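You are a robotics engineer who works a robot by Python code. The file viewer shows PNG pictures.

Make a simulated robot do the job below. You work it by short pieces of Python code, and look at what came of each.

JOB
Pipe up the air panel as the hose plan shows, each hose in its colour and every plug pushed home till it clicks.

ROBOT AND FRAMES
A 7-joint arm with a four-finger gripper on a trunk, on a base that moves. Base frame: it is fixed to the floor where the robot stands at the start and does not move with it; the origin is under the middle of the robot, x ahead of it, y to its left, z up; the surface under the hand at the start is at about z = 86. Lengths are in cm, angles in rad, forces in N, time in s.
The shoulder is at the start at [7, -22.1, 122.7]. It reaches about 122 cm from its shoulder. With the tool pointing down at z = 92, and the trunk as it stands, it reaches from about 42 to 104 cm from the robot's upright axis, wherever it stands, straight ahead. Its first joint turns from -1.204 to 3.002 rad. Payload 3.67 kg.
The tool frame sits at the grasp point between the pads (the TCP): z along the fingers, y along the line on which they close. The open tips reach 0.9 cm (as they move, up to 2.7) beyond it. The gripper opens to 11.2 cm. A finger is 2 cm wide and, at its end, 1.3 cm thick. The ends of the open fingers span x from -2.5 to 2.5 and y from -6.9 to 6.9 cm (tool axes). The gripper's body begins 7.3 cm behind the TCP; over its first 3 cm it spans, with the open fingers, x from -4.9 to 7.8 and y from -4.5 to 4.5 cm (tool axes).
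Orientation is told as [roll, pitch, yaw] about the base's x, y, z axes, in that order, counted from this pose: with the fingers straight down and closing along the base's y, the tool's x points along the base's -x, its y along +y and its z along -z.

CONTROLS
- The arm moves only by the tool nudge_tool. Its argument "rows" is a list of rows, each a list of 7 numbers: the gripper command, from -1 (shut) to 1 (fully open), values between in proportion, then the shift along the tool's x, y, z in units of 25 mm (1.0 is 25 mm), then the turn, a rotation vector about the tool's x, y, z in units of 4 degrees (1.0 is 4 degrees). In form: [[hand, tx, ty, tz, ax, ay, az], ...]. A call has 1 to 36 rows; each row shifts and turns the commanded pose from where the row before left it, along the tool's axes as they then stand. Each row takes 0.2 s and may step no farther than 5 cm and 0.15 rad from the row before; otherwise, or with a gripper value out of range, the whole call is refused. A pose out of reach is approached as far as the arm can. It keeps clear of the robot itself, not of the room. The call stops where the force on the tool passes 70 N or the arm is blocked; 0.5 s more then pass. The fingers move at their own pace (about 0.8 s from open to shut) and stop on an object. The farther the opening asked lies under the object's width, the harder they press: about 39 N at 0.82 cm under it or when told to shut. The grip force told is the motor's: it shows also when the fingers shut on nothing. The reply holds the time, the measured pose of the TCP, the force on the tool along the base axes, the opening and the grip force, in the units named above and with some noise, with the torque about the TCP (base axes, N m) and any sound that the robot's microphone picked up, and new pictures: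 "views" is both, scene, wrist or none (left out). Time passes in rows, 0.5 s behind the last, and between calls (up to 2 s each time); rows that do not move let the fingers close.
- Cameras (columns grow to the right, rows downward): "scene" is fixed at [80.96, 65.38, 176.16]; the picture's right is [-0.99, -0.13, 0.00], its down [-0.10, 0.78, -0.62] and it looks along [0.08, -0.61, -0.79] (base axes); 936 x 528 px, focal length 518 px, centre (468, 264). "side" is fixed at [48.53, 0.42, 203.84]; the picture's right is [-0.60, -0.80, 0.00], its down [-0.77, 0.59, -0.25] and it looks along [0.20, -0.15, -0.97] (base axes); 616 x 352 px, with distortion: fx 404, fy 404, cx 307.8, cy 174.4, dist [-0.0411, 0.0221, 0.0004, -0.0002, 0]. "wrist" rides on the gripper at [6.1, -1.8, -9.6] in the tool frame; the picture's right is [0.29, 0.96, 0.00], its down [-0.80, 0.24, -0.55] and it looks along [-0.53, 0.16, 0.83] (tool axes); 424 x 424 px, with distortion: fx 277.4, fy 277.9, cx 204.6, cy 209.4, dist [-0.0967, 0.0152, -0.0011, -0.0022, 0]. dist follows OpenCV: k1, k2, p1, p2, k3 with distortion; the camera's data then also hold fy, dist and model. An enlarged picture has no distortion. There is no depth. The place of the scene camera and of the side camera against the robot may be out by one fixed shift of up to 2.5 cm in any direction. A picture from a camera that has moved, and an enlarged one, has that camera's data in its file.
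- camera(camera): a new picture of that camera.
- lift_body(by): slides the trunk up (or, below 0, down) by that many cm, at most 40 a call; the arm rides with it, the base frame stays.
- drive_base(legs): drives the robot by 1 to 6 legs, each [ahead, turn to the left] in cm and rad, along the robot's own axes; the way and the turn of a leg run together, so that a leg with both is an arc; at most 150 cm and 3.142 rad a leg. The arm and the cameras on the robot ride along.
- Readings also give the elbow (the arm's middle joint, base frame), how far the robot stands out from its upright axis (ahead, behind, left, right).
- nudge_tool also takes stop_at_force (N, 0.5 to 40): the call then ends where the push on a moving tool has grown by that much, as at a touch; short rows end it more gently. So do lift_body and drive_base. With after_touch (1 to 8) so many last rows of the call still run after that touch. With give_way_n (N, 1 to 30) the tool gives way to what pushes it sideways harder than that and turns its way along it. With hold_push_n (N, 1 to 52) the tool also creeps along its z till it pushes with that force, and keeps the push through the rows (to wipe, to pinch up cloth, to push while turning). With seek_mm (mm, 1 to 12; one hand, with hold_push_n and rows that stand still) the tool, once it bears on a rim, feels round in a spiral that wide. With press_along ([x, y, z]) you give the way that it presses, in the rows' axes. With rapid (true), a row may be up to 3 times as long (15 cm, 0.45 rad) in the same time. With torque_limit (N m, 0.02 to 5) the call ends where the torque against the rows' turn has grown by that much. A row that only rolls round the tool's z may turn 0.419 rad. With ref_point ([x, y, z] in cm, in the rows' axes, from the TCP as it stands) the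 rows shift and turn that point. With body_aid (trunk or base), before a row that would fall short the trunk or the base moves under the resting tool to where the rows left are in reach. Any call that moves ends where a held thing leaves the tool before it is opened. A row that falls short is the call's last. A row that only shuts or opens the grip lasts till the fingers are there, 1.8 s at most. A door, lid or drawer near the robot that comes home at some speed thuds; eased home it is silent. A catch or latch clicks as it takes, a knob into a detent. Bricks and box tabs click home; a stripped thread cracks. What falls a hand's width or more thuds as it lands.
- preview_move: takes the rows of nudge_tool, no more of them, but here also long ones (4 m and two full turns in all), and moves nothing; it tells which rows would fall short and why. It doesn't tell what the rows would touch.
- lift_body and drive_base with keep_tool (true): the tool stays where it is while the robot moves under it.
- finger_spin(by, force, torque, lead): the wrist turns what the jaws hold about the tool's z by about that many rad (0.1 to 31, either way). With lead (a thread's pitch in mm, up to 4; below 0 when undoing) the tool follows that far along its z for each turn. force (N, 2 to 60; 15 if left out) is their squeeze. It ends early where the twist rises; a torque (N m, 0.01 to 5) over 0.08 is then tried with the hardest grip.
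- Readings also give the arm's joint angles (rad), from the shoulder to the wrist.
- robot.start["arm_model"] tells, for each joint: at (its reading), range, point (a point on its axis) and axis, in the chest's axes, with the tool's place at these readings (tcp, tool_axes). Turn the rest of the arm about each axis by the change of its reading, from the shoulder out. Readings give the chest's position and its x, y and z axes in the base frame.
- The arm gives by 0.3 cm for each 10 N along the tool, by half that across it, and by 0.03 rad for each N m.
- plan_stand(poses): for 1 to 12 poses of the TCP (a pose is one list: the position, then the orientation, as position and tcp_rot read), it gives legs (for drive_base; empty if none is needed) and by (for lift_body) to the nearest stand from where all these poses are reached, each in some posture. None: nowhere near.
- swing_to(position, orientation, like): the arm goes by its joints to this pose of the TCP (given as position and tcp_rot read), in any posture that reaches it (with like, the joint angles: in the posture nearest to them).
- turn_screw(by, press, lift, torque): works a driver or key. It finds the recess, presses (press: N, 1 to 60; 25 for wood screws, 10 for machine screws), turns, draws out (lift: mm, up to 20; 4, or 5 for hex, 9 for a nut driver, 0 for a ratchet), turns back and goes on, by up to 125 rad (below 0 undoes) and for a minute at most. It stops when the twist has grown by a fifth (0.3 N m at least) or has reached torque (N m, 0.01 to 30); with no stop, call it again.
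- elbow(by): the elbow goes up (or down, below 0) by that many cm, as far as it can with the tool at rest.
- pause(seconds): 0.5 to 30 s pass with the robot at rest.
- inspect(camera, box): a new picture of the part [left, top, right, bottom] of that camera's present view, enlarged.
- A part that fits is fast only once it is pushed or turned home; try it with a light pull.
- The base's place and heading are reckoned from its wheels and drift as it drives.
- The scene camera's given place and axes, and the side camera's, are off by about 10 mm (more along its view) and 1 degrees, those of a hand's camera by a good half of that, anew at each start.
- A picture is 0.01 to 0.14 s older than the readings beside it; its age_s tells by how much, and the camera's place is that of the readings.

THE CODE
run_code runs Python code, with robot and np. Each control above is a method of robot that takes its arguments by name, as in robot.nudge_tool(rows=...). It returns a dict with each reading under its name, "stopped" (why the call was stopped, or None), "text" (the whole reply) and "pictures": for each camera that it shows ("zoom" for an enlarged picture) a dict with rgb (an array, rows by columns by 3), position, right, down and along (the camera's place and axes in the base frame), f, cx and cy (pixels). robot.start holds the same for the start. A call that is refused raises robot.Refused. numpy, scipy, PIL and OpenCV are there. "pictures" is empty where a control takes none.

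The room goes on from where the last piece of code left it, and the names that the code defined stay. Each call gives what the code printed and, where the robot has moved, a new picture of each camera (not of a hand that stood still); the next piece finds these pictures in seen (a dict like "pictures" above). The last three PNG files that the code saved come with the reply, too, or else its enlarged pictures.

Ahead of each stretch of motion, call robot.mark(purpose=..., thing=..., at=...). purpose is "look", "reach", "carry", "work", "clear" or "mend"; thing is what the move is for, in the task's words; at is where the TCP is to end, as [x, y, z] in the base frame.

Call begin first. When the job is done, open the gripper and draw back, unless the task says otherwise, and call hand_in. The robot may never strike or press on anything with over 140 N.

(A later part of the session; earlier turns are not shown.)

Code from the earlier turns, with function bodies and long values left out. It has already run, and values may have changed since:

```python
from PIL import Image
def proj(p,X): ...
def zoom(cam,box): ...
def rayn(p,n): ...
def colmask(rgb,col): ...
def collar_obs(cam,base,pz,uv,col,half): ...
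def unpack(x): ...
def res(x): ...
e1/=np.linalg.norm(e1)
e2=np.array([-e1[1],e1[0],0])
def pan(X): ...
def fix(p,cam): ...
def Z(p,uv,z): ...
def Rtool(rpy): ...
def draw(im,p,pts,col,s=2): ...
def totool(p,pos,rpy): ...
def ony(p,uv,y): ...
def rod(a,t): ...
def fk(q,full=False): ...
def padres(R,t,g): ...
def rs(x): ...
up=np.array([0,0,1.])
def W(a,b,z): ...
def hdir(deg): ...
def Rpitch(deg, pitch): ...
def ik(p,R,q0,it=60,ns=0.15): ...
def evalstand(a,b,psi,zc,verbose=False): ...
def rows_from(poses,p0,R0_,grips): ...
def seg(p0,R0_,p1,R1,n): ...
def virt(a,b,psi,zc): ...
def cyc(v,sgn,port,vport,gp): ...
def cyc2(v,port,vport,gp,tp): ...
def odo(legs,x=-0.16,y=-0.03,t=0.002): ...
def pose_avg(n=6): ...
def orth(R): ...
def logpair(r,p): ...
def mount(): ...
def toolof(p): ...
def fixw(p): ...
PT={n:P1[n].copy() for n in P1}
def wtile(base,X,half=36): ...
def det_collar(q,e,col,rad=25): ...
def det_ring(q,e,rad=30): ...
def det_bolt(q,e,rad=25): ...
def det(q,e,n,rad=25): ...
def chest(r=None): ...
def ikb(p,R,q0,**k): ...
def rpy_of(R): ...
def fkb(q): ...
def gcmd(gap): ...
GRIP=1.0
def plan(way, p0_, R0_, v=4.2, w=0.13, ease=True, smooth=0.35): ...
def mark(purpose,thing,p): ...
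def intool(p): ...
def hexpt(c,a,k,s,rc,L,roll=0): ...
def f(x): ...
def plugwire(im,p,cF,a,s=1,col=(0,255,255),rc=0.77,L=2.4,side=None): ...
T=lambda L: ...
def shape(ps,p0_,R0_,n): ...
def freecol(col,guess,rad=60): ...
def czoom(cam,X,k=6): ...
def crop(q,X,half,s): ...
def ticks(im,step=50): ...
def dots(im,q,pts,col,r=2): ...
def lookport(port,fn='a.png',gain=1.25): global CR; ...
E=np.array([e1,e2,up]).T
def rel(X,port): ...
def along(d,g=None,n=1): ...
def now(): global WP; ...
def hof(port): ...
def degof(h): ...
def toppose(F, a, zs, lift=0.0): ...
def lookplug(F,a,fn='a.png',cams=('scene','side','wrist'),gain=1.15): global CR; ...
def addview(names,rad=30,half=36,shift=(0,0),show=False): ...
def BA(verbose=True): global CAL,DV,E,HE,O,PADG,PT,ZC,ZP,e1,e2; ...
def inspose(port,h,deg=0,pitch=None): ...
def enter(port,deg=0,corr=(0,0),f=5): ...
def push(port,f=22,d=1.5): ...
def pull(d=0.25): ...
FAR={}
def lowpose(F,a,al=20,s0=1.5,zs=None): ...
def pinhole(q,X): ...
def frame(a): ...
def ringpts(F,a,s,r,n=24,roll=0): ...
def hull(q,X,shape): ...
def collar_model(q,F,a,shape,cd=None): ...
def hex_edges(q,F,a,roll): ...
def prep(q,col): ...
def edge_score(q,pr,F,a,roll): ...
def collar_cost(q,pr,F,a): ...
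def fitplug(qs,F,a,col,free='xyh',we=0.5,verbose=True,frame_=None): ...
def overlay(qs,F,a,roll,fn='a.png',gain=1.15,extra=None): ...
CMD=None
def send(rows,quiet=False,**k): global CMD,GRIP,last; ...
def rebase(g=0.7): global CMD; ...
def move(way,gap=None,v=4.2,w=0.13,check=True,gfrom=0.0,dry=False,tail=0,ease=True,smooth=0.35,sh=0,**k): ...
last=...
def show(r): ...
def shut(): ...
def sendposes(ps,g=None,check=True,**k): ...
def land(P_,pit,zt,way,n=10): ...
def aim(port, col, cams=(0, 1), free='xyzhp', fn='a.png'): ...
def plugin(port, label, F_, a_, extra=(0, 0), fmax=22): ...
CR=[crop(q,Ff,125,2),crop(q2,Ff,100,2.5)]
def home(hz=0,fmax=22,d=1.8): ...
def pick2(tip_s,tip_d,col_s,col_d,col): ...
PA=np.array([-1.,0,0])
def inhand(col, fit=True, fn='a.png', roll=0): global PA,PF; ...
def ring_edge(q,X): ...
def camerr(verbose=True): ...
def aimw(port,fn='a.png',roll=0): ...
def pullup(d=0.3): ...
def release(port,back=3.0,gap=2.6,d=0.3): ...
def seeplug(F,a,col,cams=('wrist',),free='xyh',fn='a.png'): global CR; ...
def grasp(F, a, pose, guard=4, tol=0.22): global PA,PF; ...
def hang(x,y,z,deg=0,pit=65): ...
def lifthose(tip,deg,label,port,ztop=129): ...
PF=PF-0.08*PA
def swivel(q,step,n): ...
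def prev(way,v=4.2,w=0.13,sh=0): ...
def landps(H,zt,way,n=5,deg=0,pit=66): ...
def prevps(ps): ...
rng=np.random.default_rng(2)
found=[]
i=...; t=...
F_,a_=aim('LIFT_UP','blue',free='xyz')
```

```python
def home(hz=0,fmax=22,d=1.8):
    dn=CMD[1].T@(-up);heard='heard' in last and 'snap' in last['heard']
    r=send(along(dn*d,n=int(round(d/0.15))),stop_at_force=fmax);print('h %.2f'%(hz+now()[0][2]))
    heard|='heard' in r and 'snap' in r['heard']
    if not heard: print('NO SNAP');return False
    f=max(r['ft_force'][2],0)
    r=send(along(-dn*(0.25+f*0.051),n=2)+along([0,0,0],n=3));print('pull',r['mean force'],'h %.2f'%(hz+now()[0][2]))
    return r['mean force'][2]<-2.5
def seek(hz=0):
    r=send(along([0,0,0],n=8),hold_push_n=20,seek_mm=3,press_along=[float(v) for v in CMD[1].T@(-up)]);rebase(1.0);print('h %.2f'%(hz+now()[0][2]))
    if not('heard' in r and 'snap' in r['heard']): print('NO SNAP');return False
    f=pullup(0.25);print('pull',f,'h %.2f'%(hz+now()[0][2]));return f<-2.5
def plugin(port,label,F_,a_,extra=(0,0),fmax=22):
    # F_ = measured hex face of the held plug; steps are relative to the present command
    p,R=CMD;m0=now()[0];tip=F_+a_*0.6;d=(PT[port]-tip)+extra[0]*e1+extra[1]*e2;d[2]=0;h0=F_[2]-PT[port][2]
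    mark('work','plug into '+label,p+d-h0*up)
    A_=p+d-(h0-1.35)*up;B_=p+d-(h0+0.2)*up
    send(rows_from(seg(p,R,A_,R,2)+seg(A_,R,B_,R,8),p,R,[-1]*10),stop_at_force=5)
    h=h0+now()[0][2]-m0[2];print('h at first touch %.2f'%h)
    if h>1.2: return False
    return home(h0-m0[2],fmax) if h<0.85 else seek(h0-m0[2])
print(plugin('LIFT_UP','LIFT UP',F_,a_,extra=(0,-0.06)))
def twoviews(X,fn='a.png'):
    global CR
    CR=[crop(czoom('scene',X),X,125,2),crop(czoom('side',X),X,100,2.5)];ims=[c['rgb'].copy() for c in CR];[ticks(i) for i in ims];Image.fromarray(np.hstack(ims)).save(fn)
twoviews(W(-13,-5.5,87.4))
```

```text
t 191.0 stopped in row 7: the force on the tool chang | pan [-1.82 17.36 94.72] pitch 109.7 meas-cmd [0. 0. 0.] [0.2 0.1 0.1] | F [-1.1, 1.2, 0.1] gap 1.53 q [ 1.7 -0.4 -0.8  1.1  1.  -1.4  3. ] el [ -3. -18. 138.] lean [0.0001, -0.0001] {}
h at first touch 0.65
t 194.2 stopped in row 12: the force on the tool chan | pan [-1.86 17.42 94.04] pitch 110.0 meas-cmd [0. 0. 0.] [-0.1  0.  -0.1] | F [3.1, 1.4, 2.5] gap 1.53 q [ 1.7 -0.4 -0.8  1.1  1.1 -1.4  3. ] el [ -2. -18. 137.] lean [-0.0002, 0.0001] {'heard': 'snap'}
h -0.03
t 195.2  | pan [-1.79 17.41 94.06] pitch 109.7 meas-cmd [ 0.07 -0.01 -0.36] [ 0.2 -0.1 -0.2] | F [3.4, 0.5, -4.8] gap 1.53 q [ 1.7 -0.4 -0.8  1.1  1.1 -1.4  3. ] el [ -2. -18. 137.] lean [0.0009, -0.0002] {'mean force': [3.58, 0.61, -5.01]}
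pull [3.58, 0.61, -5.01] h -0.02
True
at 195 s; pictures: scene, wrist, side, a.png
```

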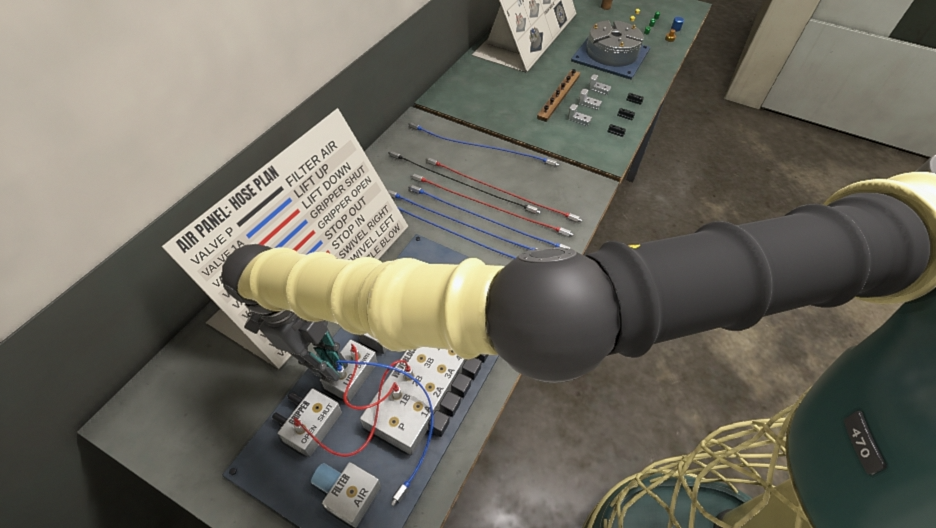

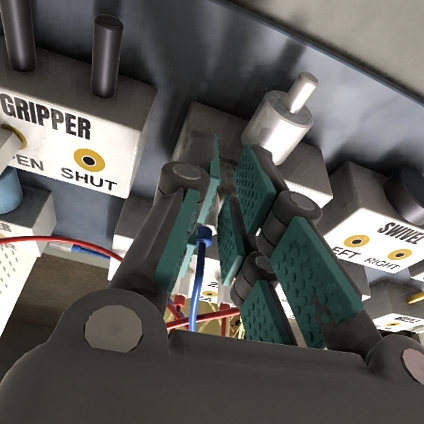

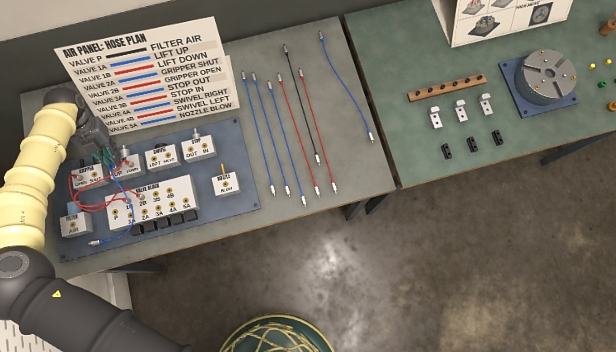

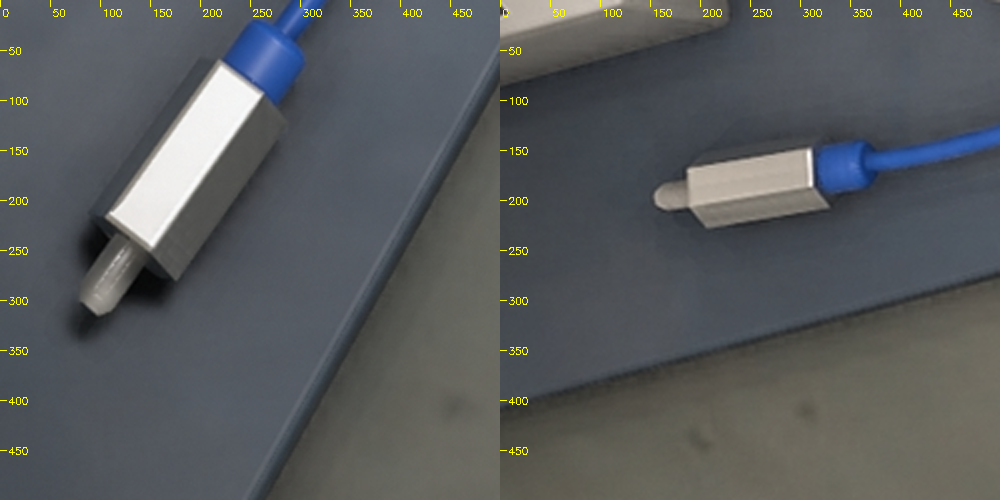

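```python
Ff,a=pick2((92,308),(155,198),(268,58),(345,166),'blue')
ZPAN=Ff[2]-0.67;print(ZPAN)
aS=-hdir(-90);pg,Rg=toppose(Ff,aS,ZPAN+0.05)
def jpath(q0,q1,n): return [fkb(q0+(q1-q0)*k/n)[:2] for k in range(1,n+1)]
p,R=CMD;U_=(p-R[:,2]*6+7*up,R)
qa,e,el=ikb(*U_,last['joint angles'],ns=0);print(qa,e,el)
qb,e,el=ikb(pg+16*up,Rg,[2.2,-0.1,0.3,1.8,2.5,0.4,2.9],ns=0);print(qb,e,el)
for p_,R_ in jpath(qa,qb,8): print(pan(p_).round(1),'z',(R_[:,2]@E).round(2),'x',(R_[:,0]@E).round(2))
```

```text
len 3.75 [0.04 0.04 0.02 0.02]
fit: shift [ 0.04  0.04 -0.23 -0.07  0.33] roll -0 collar [0.06, 0.11] edges [1.03, 1.01]
[-13.696  -4.121  87.401] pin heading 84.6 dip -0.3
86.73089550838677
[ 1.824 -0.401 -0.939  1.111  1.058 -1.568  3.002] 0.4195213327916552 [ -2.273 -18.667 142.677]
[2.302 0.051 0.413 1.815 2.545 0.627 2.799] 7.237484309201974e-14 [ 17.645 -16.331 164.767]
[ -4.5  22.5 103.8] z [-0.27 -0.16 -0.95] x [ 0.02  0.98 -0.17]
[ -7.   25.2 102.3] z [-0.46  0.05 -0.89] x [ 0.22  0.97 -0.06]
[ -8.5  26.9 101.8] z [-0.53  0.27 -0.81] x [ 0.47  0.88 -0.02]
[ -8.8  26.6 101.4] z [-0.48  0.42 -0.77] x [ 0.7   0.71 -0.05]
[ -8.7  23.5 100.9] z [-0.36  0.48 -0.8 ] x [ 0.87  0.49 -0.1 ]
[ -9.   17.1 100.6] z [-0.22  0.42 -0.88] x [ 0.96  0.26 -0.12]
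[ -9.7   7.6 101.9] z [-0.1   0.25 -0.96] x [ 0.99  0.08 -0.08]
[-10.5  -4.1 105.5] z [-0. -0. -1.] x [ 1. -0.  0.]
at 195 s; pictures: a.png
```

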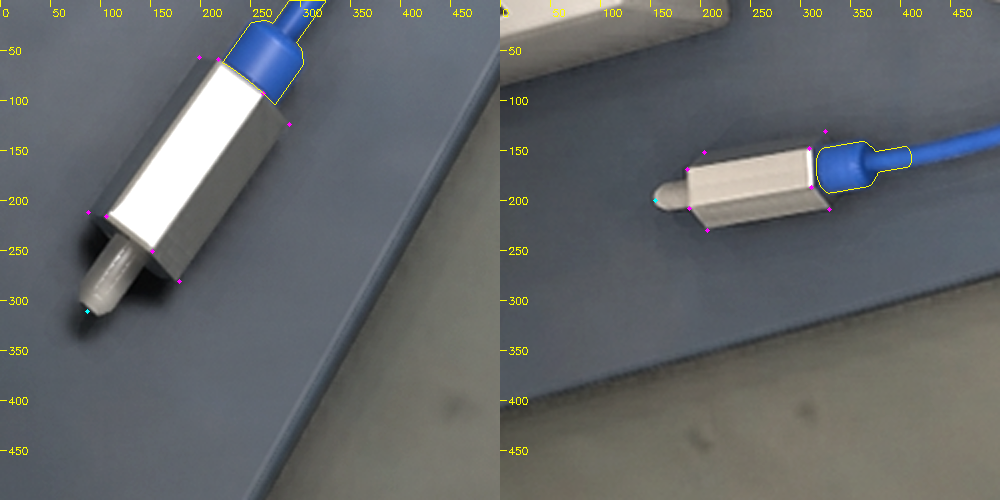

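```python
Fm=Ff-a*1.5;FS=Fm+aS*1.5;pg,Rg=toppose(FS,aS,ZPAN+0.03)
release('LIFT UP');p,R=CMD;mark('reach','blue hose, free plug',pg)
jp=jpath(qa,qb,4)
U_=(p-R[:,2]*4+4*up,R)
cands={'plain':[U_,(W(-6,14,110),Rpitch(-30,98)),(W(-10,0,106),Rpitch(-80,91)),(pg+4*up,Rg)],
'tilt':[U_,(W(-6,20,107),jp[0][1]),(W(-9,16,108),jp[1][1]),(W(-10,8,107),jp[2][1]),(pg+13*up,Rg),(pg+4*up,Rg)],
'half':[U_,(W(-7,17,109),orth(jp[1][1]+Rpitch(-35,98))),(W(-10,6,107),orth(jp[2][1]+Rpitch(-70,93))),(pg+12*up,Rg),(pg+4*up,Rg)]}
for k,w_ in cands.items(): print(k,prev(w_+[(pg,Rg)]))
```

```text
t 196.3  | pan [-1.78 17.39 94.13] pitch 109.7 meas-cmd [ 0.08 -0.03  0.01] [ 0.2 -0.1 -0.2] | F [1.2, -1.9, 1.8] gap 2.54 q [ 1.7 -0.4 -0.8  1.1  1.1 -1.4  3. ] el [ -2. -18. 137.] lean [0.0002, -0.0002] {'mean force': [0.64, -0.94, 2.4]}
plain 20 would fall short: row 3, 4, 5, 6, 7, 8, 9, 10, 11, 12, 13, 14, 15, 17 (row 3: joint 2, 7 at its end (1 is at the shoulder); short by 1.2 cm and 0.017 rad; another posture
tilt 26 every row is in reach
half 22 would fall short: row 4, 5, 6, 7, 8, 9, 10, 11, 12, 13, 14, 15, 16, 17, 18 (row 4: joint 2, 7 at its end (1 is at the shoulder); short by 1.3 cm and 0.122 rad; another po
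at 196 s; pictures: scene, wrist, side
```

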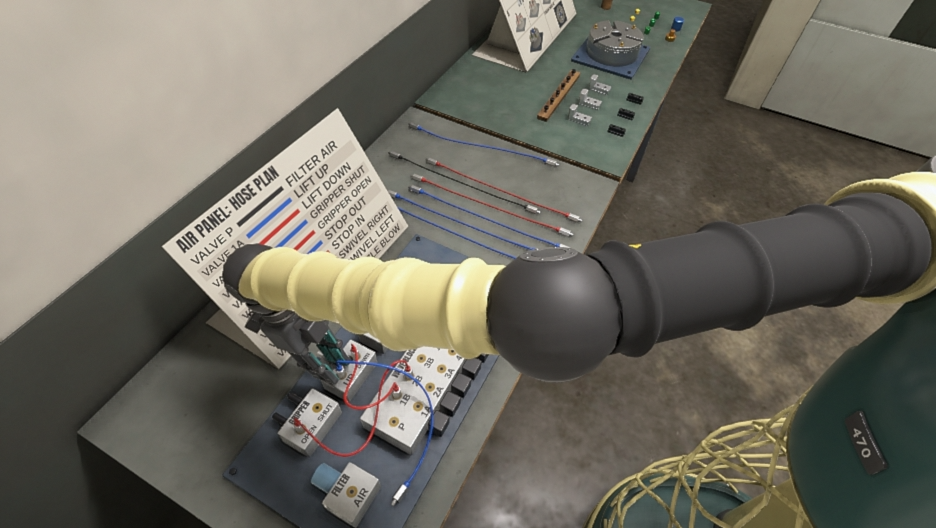

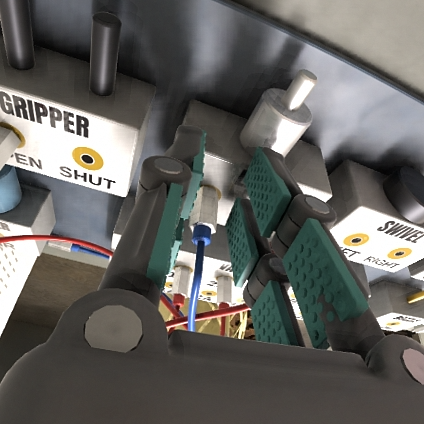

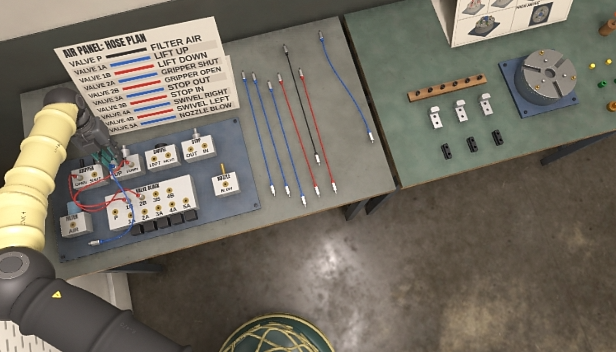

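```python
move(cands['tilt'],gap=2.8,tail=1)
F2,a2=seeplug(Ff,a,'blue')
```

```text
t 201.9  | pan [-10.34  -4.45  93.38] pitch 89.8 meas-cmd [ 0.16 -0.19 -0.12] [-0.1 -0.2  0.3] | F [0.0, -0.3, -0.2] gap 2.78 q [ 2.1 -0.   0.3  1.8  2.5  0.5  2.8] el [ 11. -14. 157.] lean [0.0, -0.0003] {}
fit: shift [ 0.12 -0.02  0.    0.13  0.  ] roll 2 collar [0.07] edges [0.73]
[-13.81  -4.09  87.4 ] pin heading 83.9 dip -0.3
at 202 s; pictures: scene, wrist, side, a.png
```

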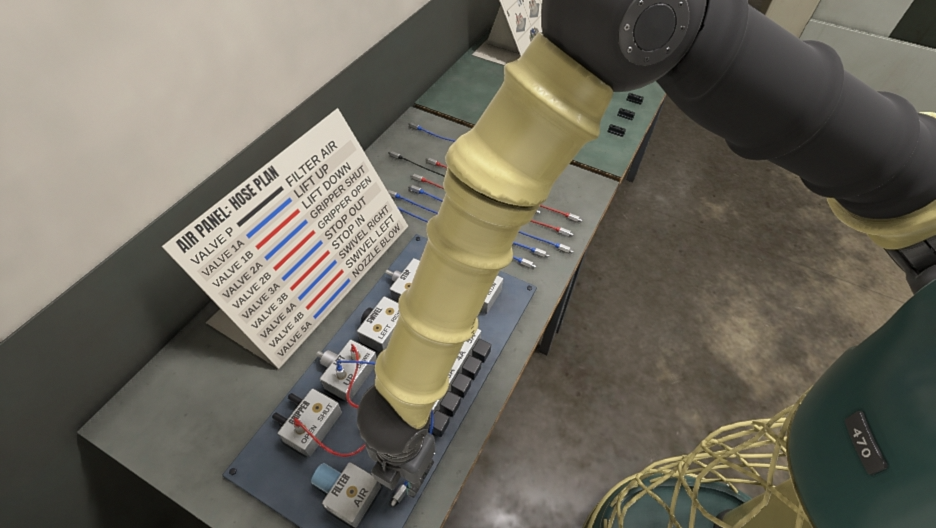

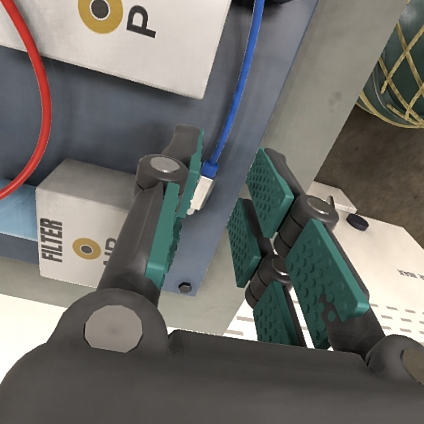

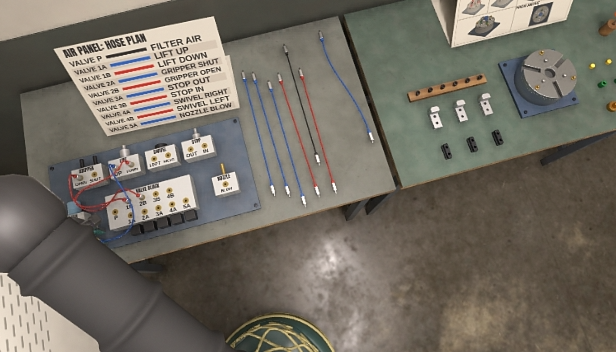

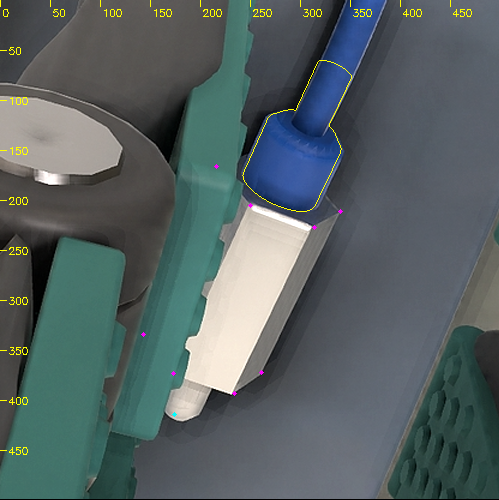

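```python
Fm=F2-a2*1.5;FS=Fm+aS*1.5
ok=grasp(FS,aS,toppose(FS,aS,ZPAN+0.03));print(ok,PF,PA)
if ok:
    PA=np.array([-1.,0,0]);q=inhand('blue')
    p,R=CMD;mark('carry','blue hose to VALVE 1A',inspose('1A',0)[0])
    move([(p+4*up,R),(W(-7.5,-4,102),Rpitch(-45,80))],v=3.5,w=0.12)
    last=robot.elbow(by=-32);show(last)
```

```text
t 204.3 stopped in row 5: the force on the tool chang | pan [-10.7   -4.14  89.56] pitch 89.7 meas-cmd [0. 0. 0.] [ 0.  -0.1  0.1] | F [-0.2, -1.3, 0.5] gap 2.78 q [ 2.1 -0.1  0.3  1.7  2.5  0.4  2.8] el [ 10. -13. 154.] lean [0.0001, -0.0002] {}
TOUCH [-0.077  0.111  0.064]
t 205.5  | pan [-10.71  -4.2   89.61] pitch 89.8 meas-cmd [-0.02 -0.06  0.04] [ 0.  -0.1  0.1] | F [-0.3, 0.0, 1.4] gap 1.48 q [ 2.1 -0.1  0.3  1.7  2.5  0.4  2.8] el [ 10. -13. 154.] lean [0.0002, -0.0002] {'mean force': [-0.25, 0.1, 0.17]}
True [-3.2    0.     2.107] [-1.  0. -0.]
t 208.0  | pan [ -7.5   -4.07 102.07] pitch 80.4 meas-cmd [ 0.   -0.07  0.07] [-0.3  0.2  0. ] | F [0.6, 0.0, 0.7] gap 1.53 q [2.3 0.  0.4 1.9 2.2 0.7 2.3] el [ 16. -16. 163.] lean [0.0004, -0.0004] {}
t 211.0  | pan [ -7.51  -4.11 102.11] pitch 80.2 meas-cmd [-0.01 -0.11  0.11] [-0.2  0.1 -0.1] | F [-1.1, 0.9, -0.5] gap 1.49 q [1.6 0.6 1.4 1.9 1.4 1.5 2.6] el [ 37.  -1. 132.] lean [0.0, 0.0002] {}
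at 211 s; pictures: scene, wrist, side, a.png
```

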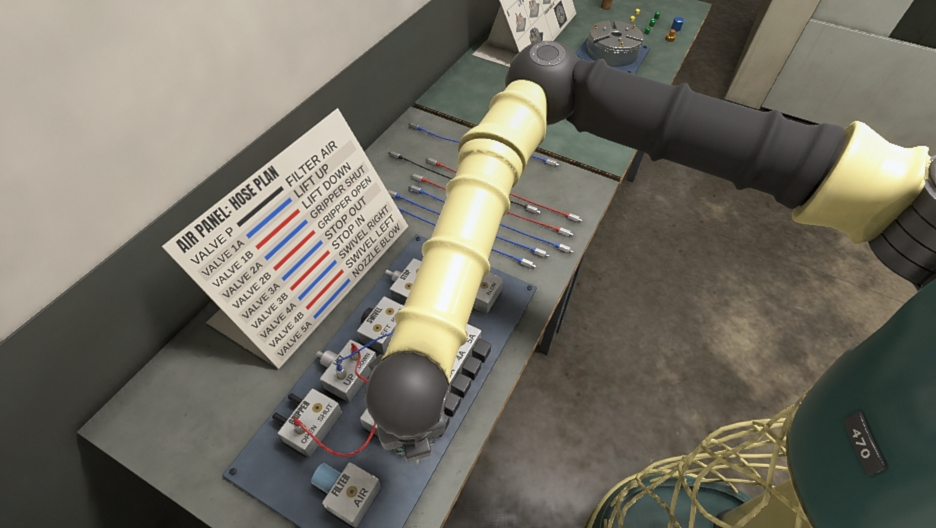

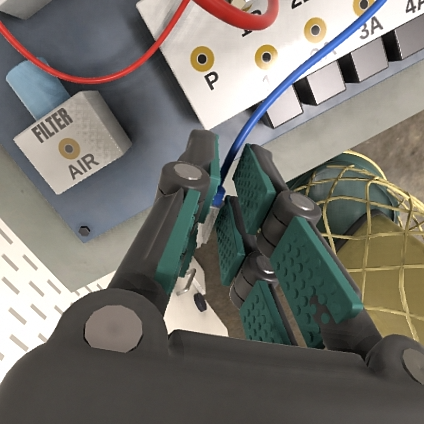

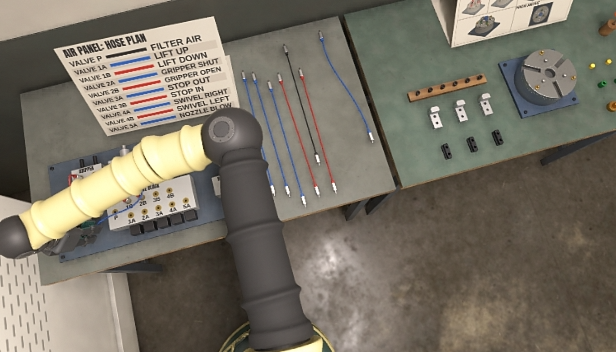

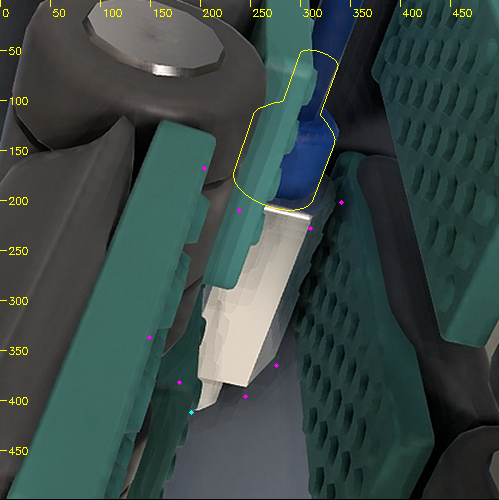

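```python
PF=np.array([-3.09,0,2.15]);rebase(0.4)
way=[(W(-6,-5,107),Rpitch(10,48)),inspose('1A',8,8,10),inspose('1A',2.4)]
print(prev(way+[inspose('1A',-0.5)]))
move(way,w=0.11,v=3.5,tail=1)
F_,a_=aimw('1A')
```

```text
18 every row is in reach
t 216.6  | pan [-0.03 -2.3  96.4 ] pitch 0.1 meas-cmd [-0.03 -0.15 -0.05] [-0.1 -0.2  0.1] | F [-1.1, 0.6, -0.1] gap 1.49 q [1.8 0.1 0.4 2.1 0.5 2.  2.9] el [ 13.  -7. 140.] lean [0.0001, 0.0005] {}
[('SW_RIGHT', 48), ('5A', 48), ('4B', 20), ('4A', 10), ('1A', 24), ('GR_SHUT', 48), ('P', 48), ('GR_OPEN', 33)] rms 0.11 mean 0.05
face-port [ 0.18 -0.09  2.3 ] by cam [-0.01 -0.23  2.24] by cmd [0.  0.  2.4]
at 217 s; pictures: scene, wrist, side, a.png
```

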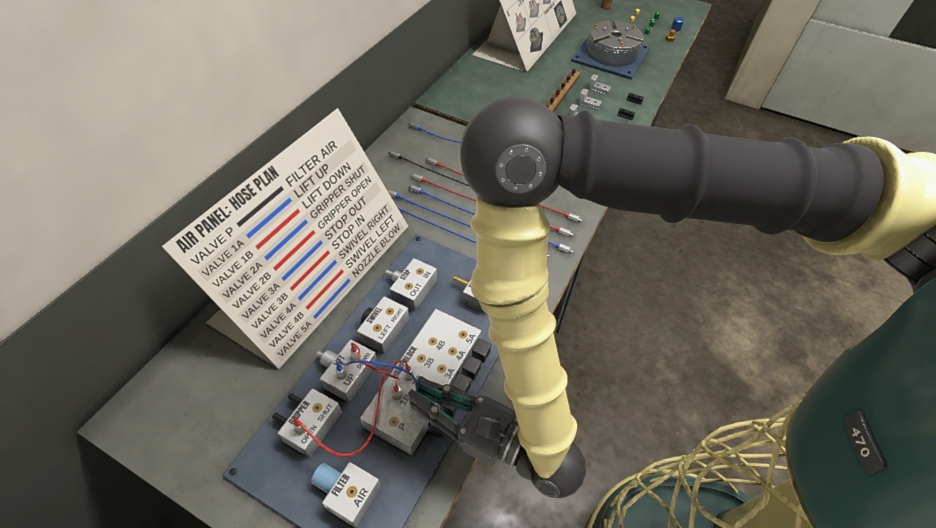

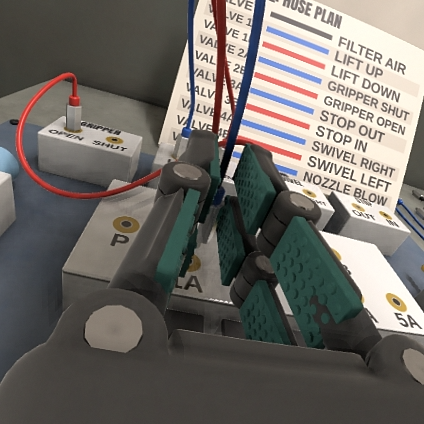

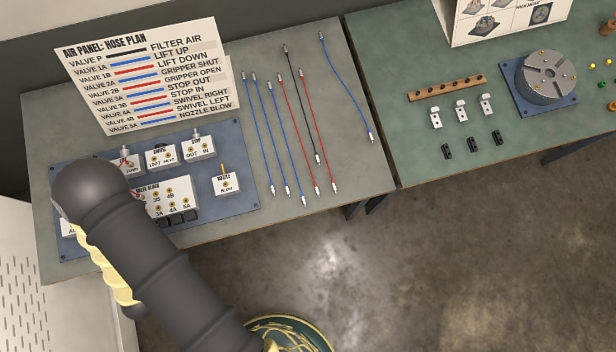

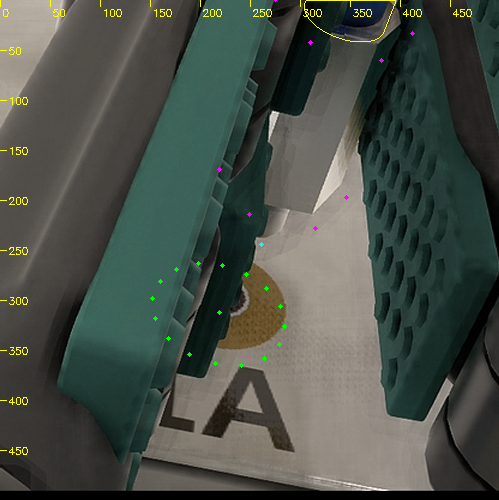

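```python
def wtile(base,X,half=36):
    u=proj(fixw(base),X)[0]
    if not(5<u[0]<419 and 5<u[1]<419): return None
    l=min(max(u[0]-half,0),424-2*half);t=min(max(u[1]-half,0),424-2*half)
    q=dict(zoom('wrist',[l,t,l+2*half,t+2*half]))
    for k in ('position','right','down','along'): q[k]=base[k]
    return q
F_,a_=aimw('1A',fn='b.png')
print(plugin('1A','VALVE 1A',F_,a_))
F_,a_=aimw('1A')
```

```text
[('SW_RIGHT', 48), ('5A', 48), ('4B', 20), ('4A', 10), ('1A', 24), ('GR_SHUT', 48), ('P', 48), ('GR_OPEN', 34)] rms 0.09 mean 0.06
face-port [ 0.16 -0.1   2.3 ] by cam [-0.05 -0.04  2.3 ] by cmd [0.  0.  2.4]
t 218.6 stopped in row 5: the force on the tool chang | pan [-0.09 -2.03 95.05] pitch 0.1 meas-cmd [0. 0. 0.] [-0.1 -0.   0.1] | F [-1.4, -1.0, -0.6] gap 1.49 q [1.7 0.  0.4 2.  0.5 2.  2.9] el [ 12.  -7. 138.] lean [0.0001, -0.0002] {}
h at first touch 0.96
t 222.7 stopped in row 8: it sank and bears again, or | pan [-0.09 -2.29 93.98] pitch -4.1 meas-cmd [0. 0. 0.] [2.1 0.  0. ] | F [-2.3, -0.2, 2.4] gap 1.49 q [ 1.7 -0.   0.3  2.   0.6  2.   3. ] el [  8.  -9. 137.] lean [-0.0003, -0.0002] {'mean force': [-1.42, 0.56, 8.15], 'out of reach, approached as far as the arm can': 'row 8 (row 8: joint 6, 7 at its end (1 is at the shoulder); short by 0.0 cm and 0.0 rad)', 'the tool went since the first touch': [-0.11, 0.04, -0.91], 'heard': 'snap'}
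h -0.11
t 223.5  | pan [-0.1 -2.2 94. ] pitch -3.1 meas-cmd [-0.01  0.09 -0.22] [-1.  -0.2  0. ] | F [-2.2, -1.1, -7.6] gap 1.49 q [ 1.7 -0.1  0.3  2.   0.6  2.   3. ] el [  8.  -9. 138.] lean [0.0005, -0.0003] {'mean force': [-2.05, -0.43, -6.67]}
pull -6.67 h -0.08
True
[('STOP_OUT', 21), ('SW_RIGHT', 43), ('SW_LEFT', 30), ('4B', 48), ('4A', 48), ('GR_SHUT', 46), ('P', 48), ('GR_OPEN', 31)] rms 0.09 mean 0.05
face-port [0.   0.08 0.04] by cam [-0.15  0.11  0.04] by cmd [-0.1   0.07  0.33]
at 224 s; pictures: scene, wrist, side, b.png, a.png
```

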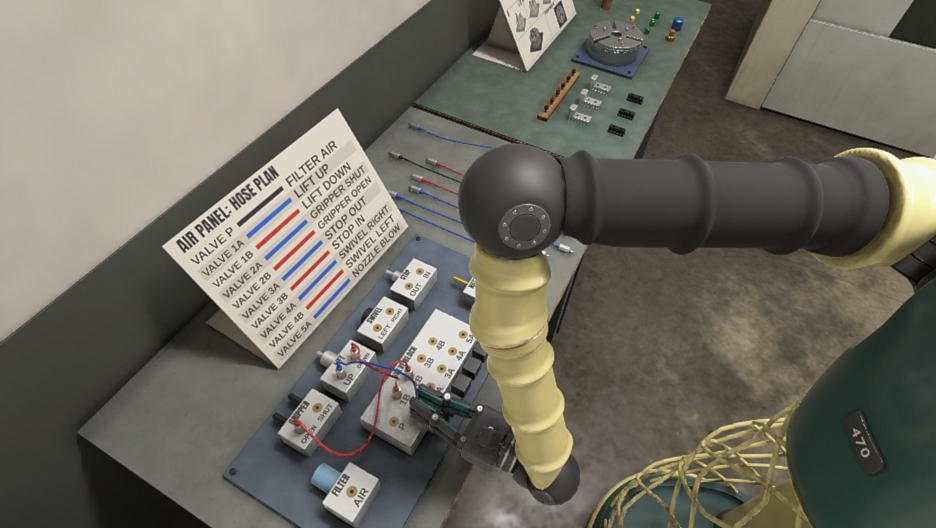

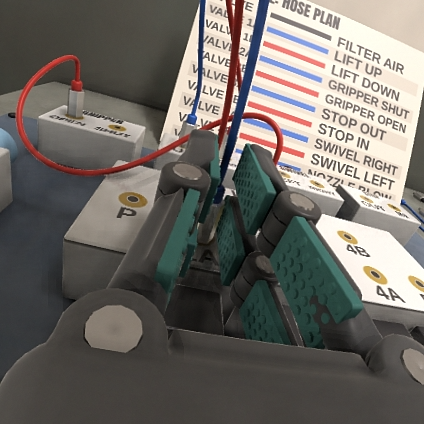

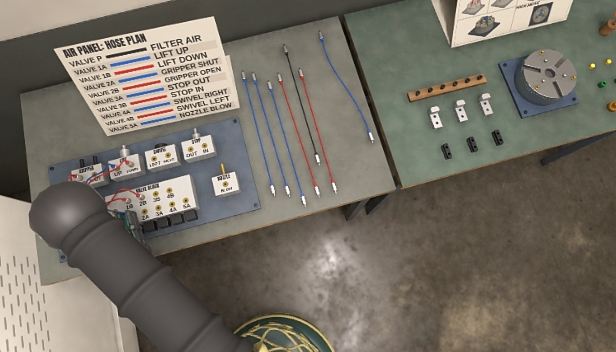

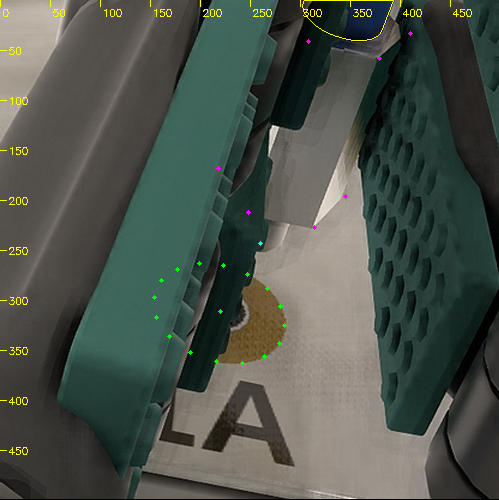

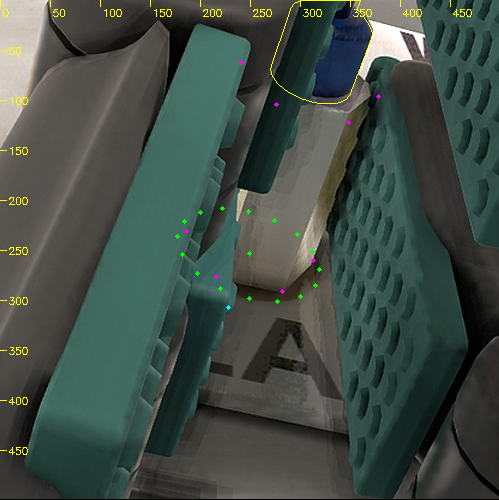

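```python
PFh=np.array([-3.15,0,2.1])
for port,deg in (('4B',0),('3A',0),('5A',0),('NOZZLE',0),('P',0),('FILTER',0),('3A',15)):
    R=Rpitch(deg,0);p=PT[port]+2*up-R@PFh
    q,e,el=ikb(p,R,[1.1,0.8,1.3,2.1,-0.5,1.9,1.9],ns=0,it=80)
    if e>0.05: q,e,el=ikb(p,R,[0.8,0.8,1.5,2.1,-0.7,1.6,1.6],ns=0.3,it=80)
    L=swivel(q,-0.05,24)[::-1][::4]+[q]+swivel(q,0.05,12)[3::4]
    print(port,deg,'J4 %.2f'%q[3],' | '.join('z%.0f e2 %.0f J6 %.2f'%(pan(fkb(k)[2][3])[2],pan(fkb(k)[2][3])[1],k[5]) for k in L))
```

```text
4B 0 J4 2.14 z142 e2 -6 J6 1.94 | z140 e2 -3 J6 2.00 | z136 e2 -1 J6 2.04 | z132 e2 -1 J6 2.05 | z127 e2 -2 J6 2.03 | z121 e2 -5 J6 1.97 | z115 e2 -8 J6 1.89 | z109 e2 -13 J6 1.78 | z102 e2 -18 J6 1.66 | z97 e2 -24 J6 1.53
3A 0 J4 2.15 z141 e2 -8 J6 1.99 | z138 e2 -4 J6 2.07 | z135 e2 -2 J6 2.13 | z130 e2 -1 J6 2.15 | z125 e2 -2 J6 2.13 | z119 e2 -4 J6 2.08 | z112 e2 -7 J6 1.99 | z106 e2 -12 J6 1.89 | z100 e2 -17 J6 1.76 | z95 e2 -24 J6 1.62
5A 0 J4 2.24 z140 e2 -5 J6 2.04 | z138 e2 -3 J6 2.11 | z135 e2 -1 J6 2.14 | z131 e2 -1 J6 2.15 | z126 e2 -3 J6 2.11 | z121 e2 -5 J6 2.04 | z115 e2 -9 J6 1.95 | z109 e2 -15 J6 1.83 | z103 e2 -21 J6 1.70 | z97 e2 -27 J6 1.55
NOZZLE 0 J4 2.29 z140 e2 -3 J6 2.07 | z139 e2 -2 J6 2.10 | z137 e2 -2 J6 2.10 | z134 e2 -3 J6 2.06 | z131 e2 -6 J6 1.99 | z126 e2 -10 J6 1.90 | z120 e2 -15 J6 1.79 | z115 e2 -21 J6 1.66 | z109 e2 -27 J6 1.52 | z103 e2 -34 J6 1.37
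P 0 J4 1.95 z141 e2 -10 J6 1.88 | z138 e2 -6 J6 1.97 | z134 e2 -4 J6 2.04 | z129 e2 -2 J6 2.07 | z123 e2 -2 J6 2.07 | z117 e2 -3 J6 2.04 | z110 e2 -6 J6 1.98 | z104 e2 -10 J6 1.89 | z98 e2 -15 J6 1.78 | z93 e2 -20 J6 1.65
FILTER 0 J4 1.73 z140 e2 -14 J6 1.81 | z136 e2 -10 J6 1.90 | z132 e2 -7 J6 1.97 | z127 e2 -5 J6 2.02 | z121 e2 -5 J6 2.03 | z115 e2 -5 J6 2.01 | z109 e2 -7 J6 1.96 | z103 e2 -11 J6 1.89 | z97 e2 -15 J6 1.79 | z93 e2 -20 J6 1.67
3A 15 J4 2.21 z141 e2 -6 J6 1.99 | z139 e2 -3 J6 2.02 | z136 e2 -2 J6 2.01 | z132 e2 -1 J6 1.98 | z127 e2 -2 J6 1.91 | z122 e2 -4 J6 1.82 | z116 e2 -8 J6 1.72 | z110 e2 -13 J6 1.60 | z104 e2 -18 J6 1.47 | z98 e2 -25 J6 1.33
at 224 s; pictures: none, as the robot has not moved
```

```python
release('VALVE 1A');p,R=CMD
Ff,a=FAR['R2'];Ff=Ff-0.1*a;pg,Rg=lowpose(Ff,a);mark('reach','red hose, far plug',pg)
U_=(W(6,-7,105),Rpitch(10,20))
qa,e,el=ikb(*U_,last['joint angles'],ns=0);print(qa,e,el)
for tp,pit in (((52,14,106),28),((45,8,108),28)):
  for seed in ([1.6,1.3,0.9,1.8,0.0,0.6,1.8],[1.9,1.4,0.7,1.8,0.2,0.6,1.5]):
    qb,e,el=ikb(W(*tp),Rpitch(0,pit),seed,ns=0);print(qb,e,el)
    print([tuple(pan(p_).round(0)) for p_,R_ in jpath(qa,qb,6)].__repr__().replace('np.float64',''))
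```

```text
t 224.6  | pan [-0.14 -2.01 93.74] pitch -3.6 meas-cmd [-0.05  0.28 -0.19] [-0.4 -0.1 -0.1] | F [0.3, 1.3, 0.9] gap 2.63 q [ 1.7 -0.1  0.3  2.   0.6  2.   3. ] el [  8.  -9. 137.] lean [0.0004, -0.0002] {'mean force': [-0.3, -0.45, -0.05]}
[2.118 0.115 0.362 2.437 0.485 1.629 2.93 ] 6.80023497179058e-14 [ 18.491 -10.15  156.589]
[1.843 1.836 0.987 2.178 0.214 0.849 1.432] 4.6648980388653545e-14 [ 85.224 -38.487 127.768]
[((7.0), (-4.0), (103.0)), ((10.0), (0.0), (103.0)), ((15.0), (5.0), (103.0)), ((24.0), (10.0), (104.0)), ((36.0), (14.0), (105.0)), ((52.0), (14.0), (106.0))]
[2.063 1.885 0.824 2.178 0.248 0.868 1.322] 6.364483599775842e-14 [ 85.064 -39.712 123.995]
[((8.0), (-2.0), (105.0)), ((12.0), (2.0), (105.0)), ((18.0), (8.0), (106.0)), ((27.0), (12.0), (107.0)), ((38.0), (15.0), (107.0)), ((52.0), (14.0), (106.0))]
[1.852 1.804 0.97  2.36  0.18  1.052 1.503] 5.840625160451216e-14 [ 84.761 -36.912 128.08 ]
[((8.0), (-5.0), (103.0)), ((11.0), (-2.0), (103.0)), ((15.0), (1.0), (104.0)), ((22.0), (5.0), (105.0)), ((32.0), (8.0), (107.0)), ((45.0), (8.0), (108.0))]
[2.069 1.849 0.795 2.36  0.197 1.066 1.417] 6.731104301755261e-14 [ 84.7   -38.045 124.711]
[((9.0), (-4.0), (105.0)), ((13.0), (-0.0), (105.0)), ((18.0), (3.0), (106.0)), ((25.0), (6.0), (107.0)), ((34.0), (8.0), (108.0)), ((45.0), (8.0), (108.0))]
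at 225 s; pictures: scene, wrist, side
```

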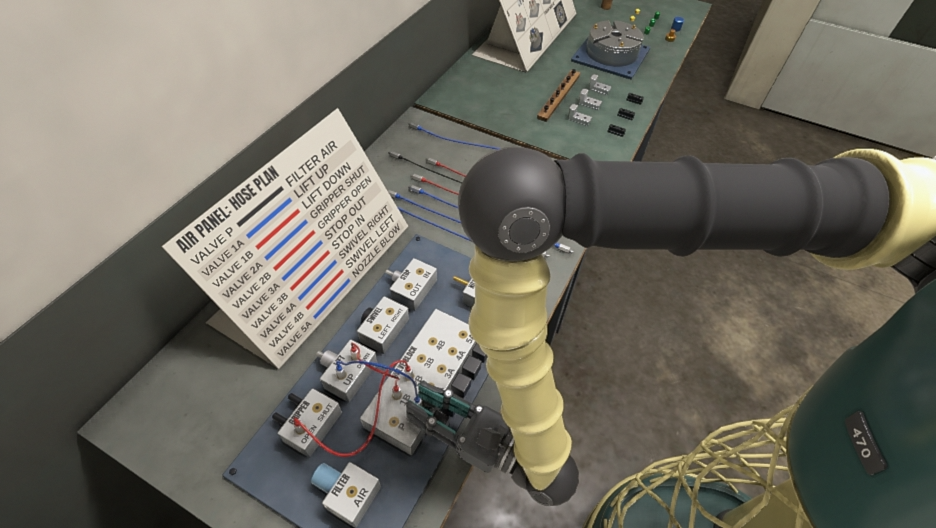

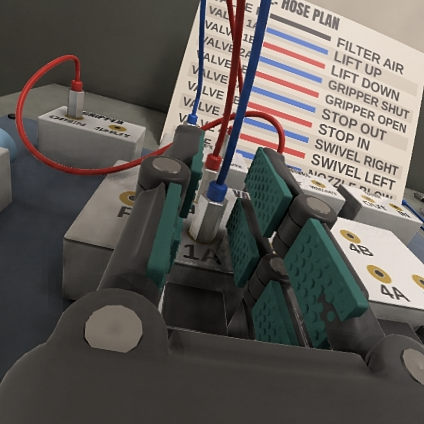

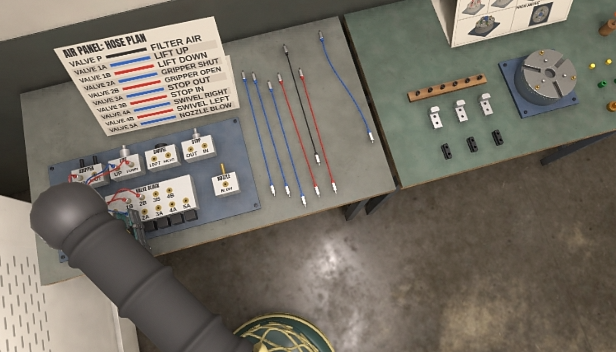

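```python
U_=(W(7,-7,106),Rpitch(12,22))
r_=move([(p-R[:,2]*3.2+1.2*up,Rpitch(2,0)),U_])
def swing(pose,seed):
    global last,CMD
    qb,e,el=ikb(*pose,seed,ns=0);assert e<0.1,e
    last=robot.swing_to(position=[float(v) for v in pose[0]],orientation=rpy_of(pose[1]),like=[float(v) for v in qb]);CMD=pose;show(last)
if r_ is not None:
    swing((W(55,19,104),Rpitch(0,26)),[1.75,1.7,1.0,2.0,0.15,0.75,1.5])
    move([(pg-1.0*a+3.3*up,Rg)],gap=2.5,v=3.5,tail=2)
    F2,a2=seeplug(Ff,a,'red')
```

```text
t 226.4  | pan [  7.01  -6.95 105.92] pitch 21.8 meas-cmd [ 0.01  0.05 -0.08] [ 0.3 -0.2 -0. ] | F [0.3, 0.1, 0.3] gap 2.63 q [2.1 0.3 0.4 2.5 0.4 1.7 2.7] el [ 28.  -7. 154.] lean [0.0005, -0.0007] {}
t 233.2  | pan [ 54.93  18.84 104.05] pitch 26.3 meas-cmd [-0.07 -0.16  0.05] [-0.3  0.1  0.1] | F [-0.3, -0.2, -0.1] gap 2.63 q [1.8 1.8 1.  2.  0.1 0.8 1.5] el [ 84. -36. 129.] lean [0.0006, -0.0053] {}
t 235.6  | pan [58.8  29.11 92.66] pitch 20.1 meas-cmd [0.03 0.04 0.01] [-0.1  0.1  0.1] | F [0.0, 0.6, 0.1] gap 2.53 q [ 1.8  1.5  0.7  1.7 -0.4  0.7  2.2] el [ 79. -24. 131.] lean [0.002, -0.0199] {'mean force': [-0.09, 0.11, 0.14]}
fit: shift [-0.07 -0.07  0.    0.16  0.  ] roll -2 collar [0.16] edges [0.68]
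[58.7  33.1  86.72] pin heading -0.2 dip -0.0
at 236 s; pictures: scene, wrist, side, a.png
```

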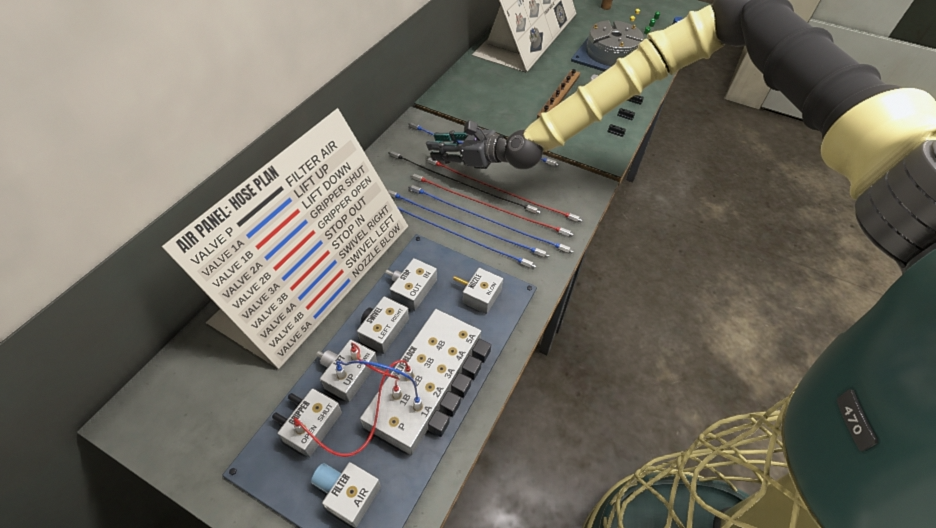

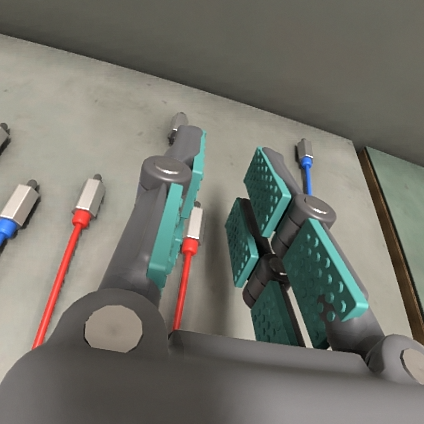

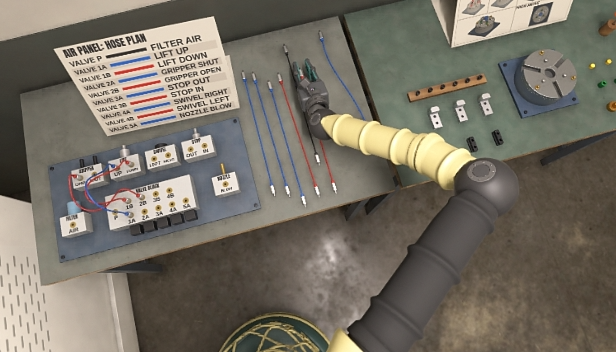

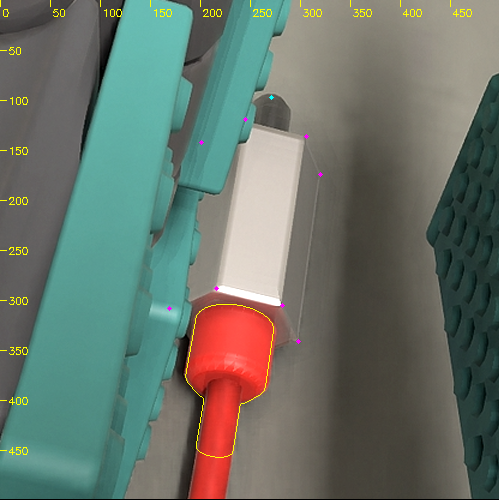

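```python
def settle(n=5):
    global last
    l0=last['chest axes'][2][1]
    for i in range(n):
        last=robot.pause(seconds=0.5);l1=last['chest axes'][2][1];print('lean',l1,pan(last['position']).round(2))
        if abs(l1-l0)<0.0005: break
        l0=l1
settle()
F2,a2=seeplug(Ff,a,'red')
ok=grasp(F2,a2,lowpose(F2,a2));print(ok,PF,PA);q=inhand('red')
```

```text
lean -0.0176 [58.64 29.01 92.74]
lean -0.0144 [58.62 29.   92.74]
lean -0.0124 [58.65 29.02 92.72]
lean -0.0121 [58.77 29.01 92.65]
fit: shift [-0.12 -0.13  0.    0.15  0.  ] roll -2 collar [0.17] edges [0.76]
[58.63 33.04 86.72] pin heading -0.2 dip -0.0
t 239.5  | pan [58.64 29.95 89.54] pitch 20.0 meas-cmd [-0.06 -0.03  0.2 ] [-0.   0.3 -0.1] | F [1.0, -0.7, 1.1] gap 2.53 q [ 1.7  1.4  0.7  1.6 -0.4  0.7  2.4] el [ 76. -21. 131.] lean [0.0011, -0.0129] {}
t 241.1  | pan [58.55 29.89 89.46] pitch 19.5 meas-cmd [-0.16 -0.09  0.11] [ 0.5 -0.   0.1] | F [0.7, -0.3, 3.3] gap 1.51 q [ 1.7  1.4  0.7  1.6 -0.5  0.7  2.4] el [ 76. -20. 131.] lean [0.0003, -0.0026] {'mean force': [0.49, 0.09, 2.17]}
True [-1.403  0.     3.817] [0.342 0.    0.94 ]
at 241 s; pictures: scene, wrist, side, a.png
```

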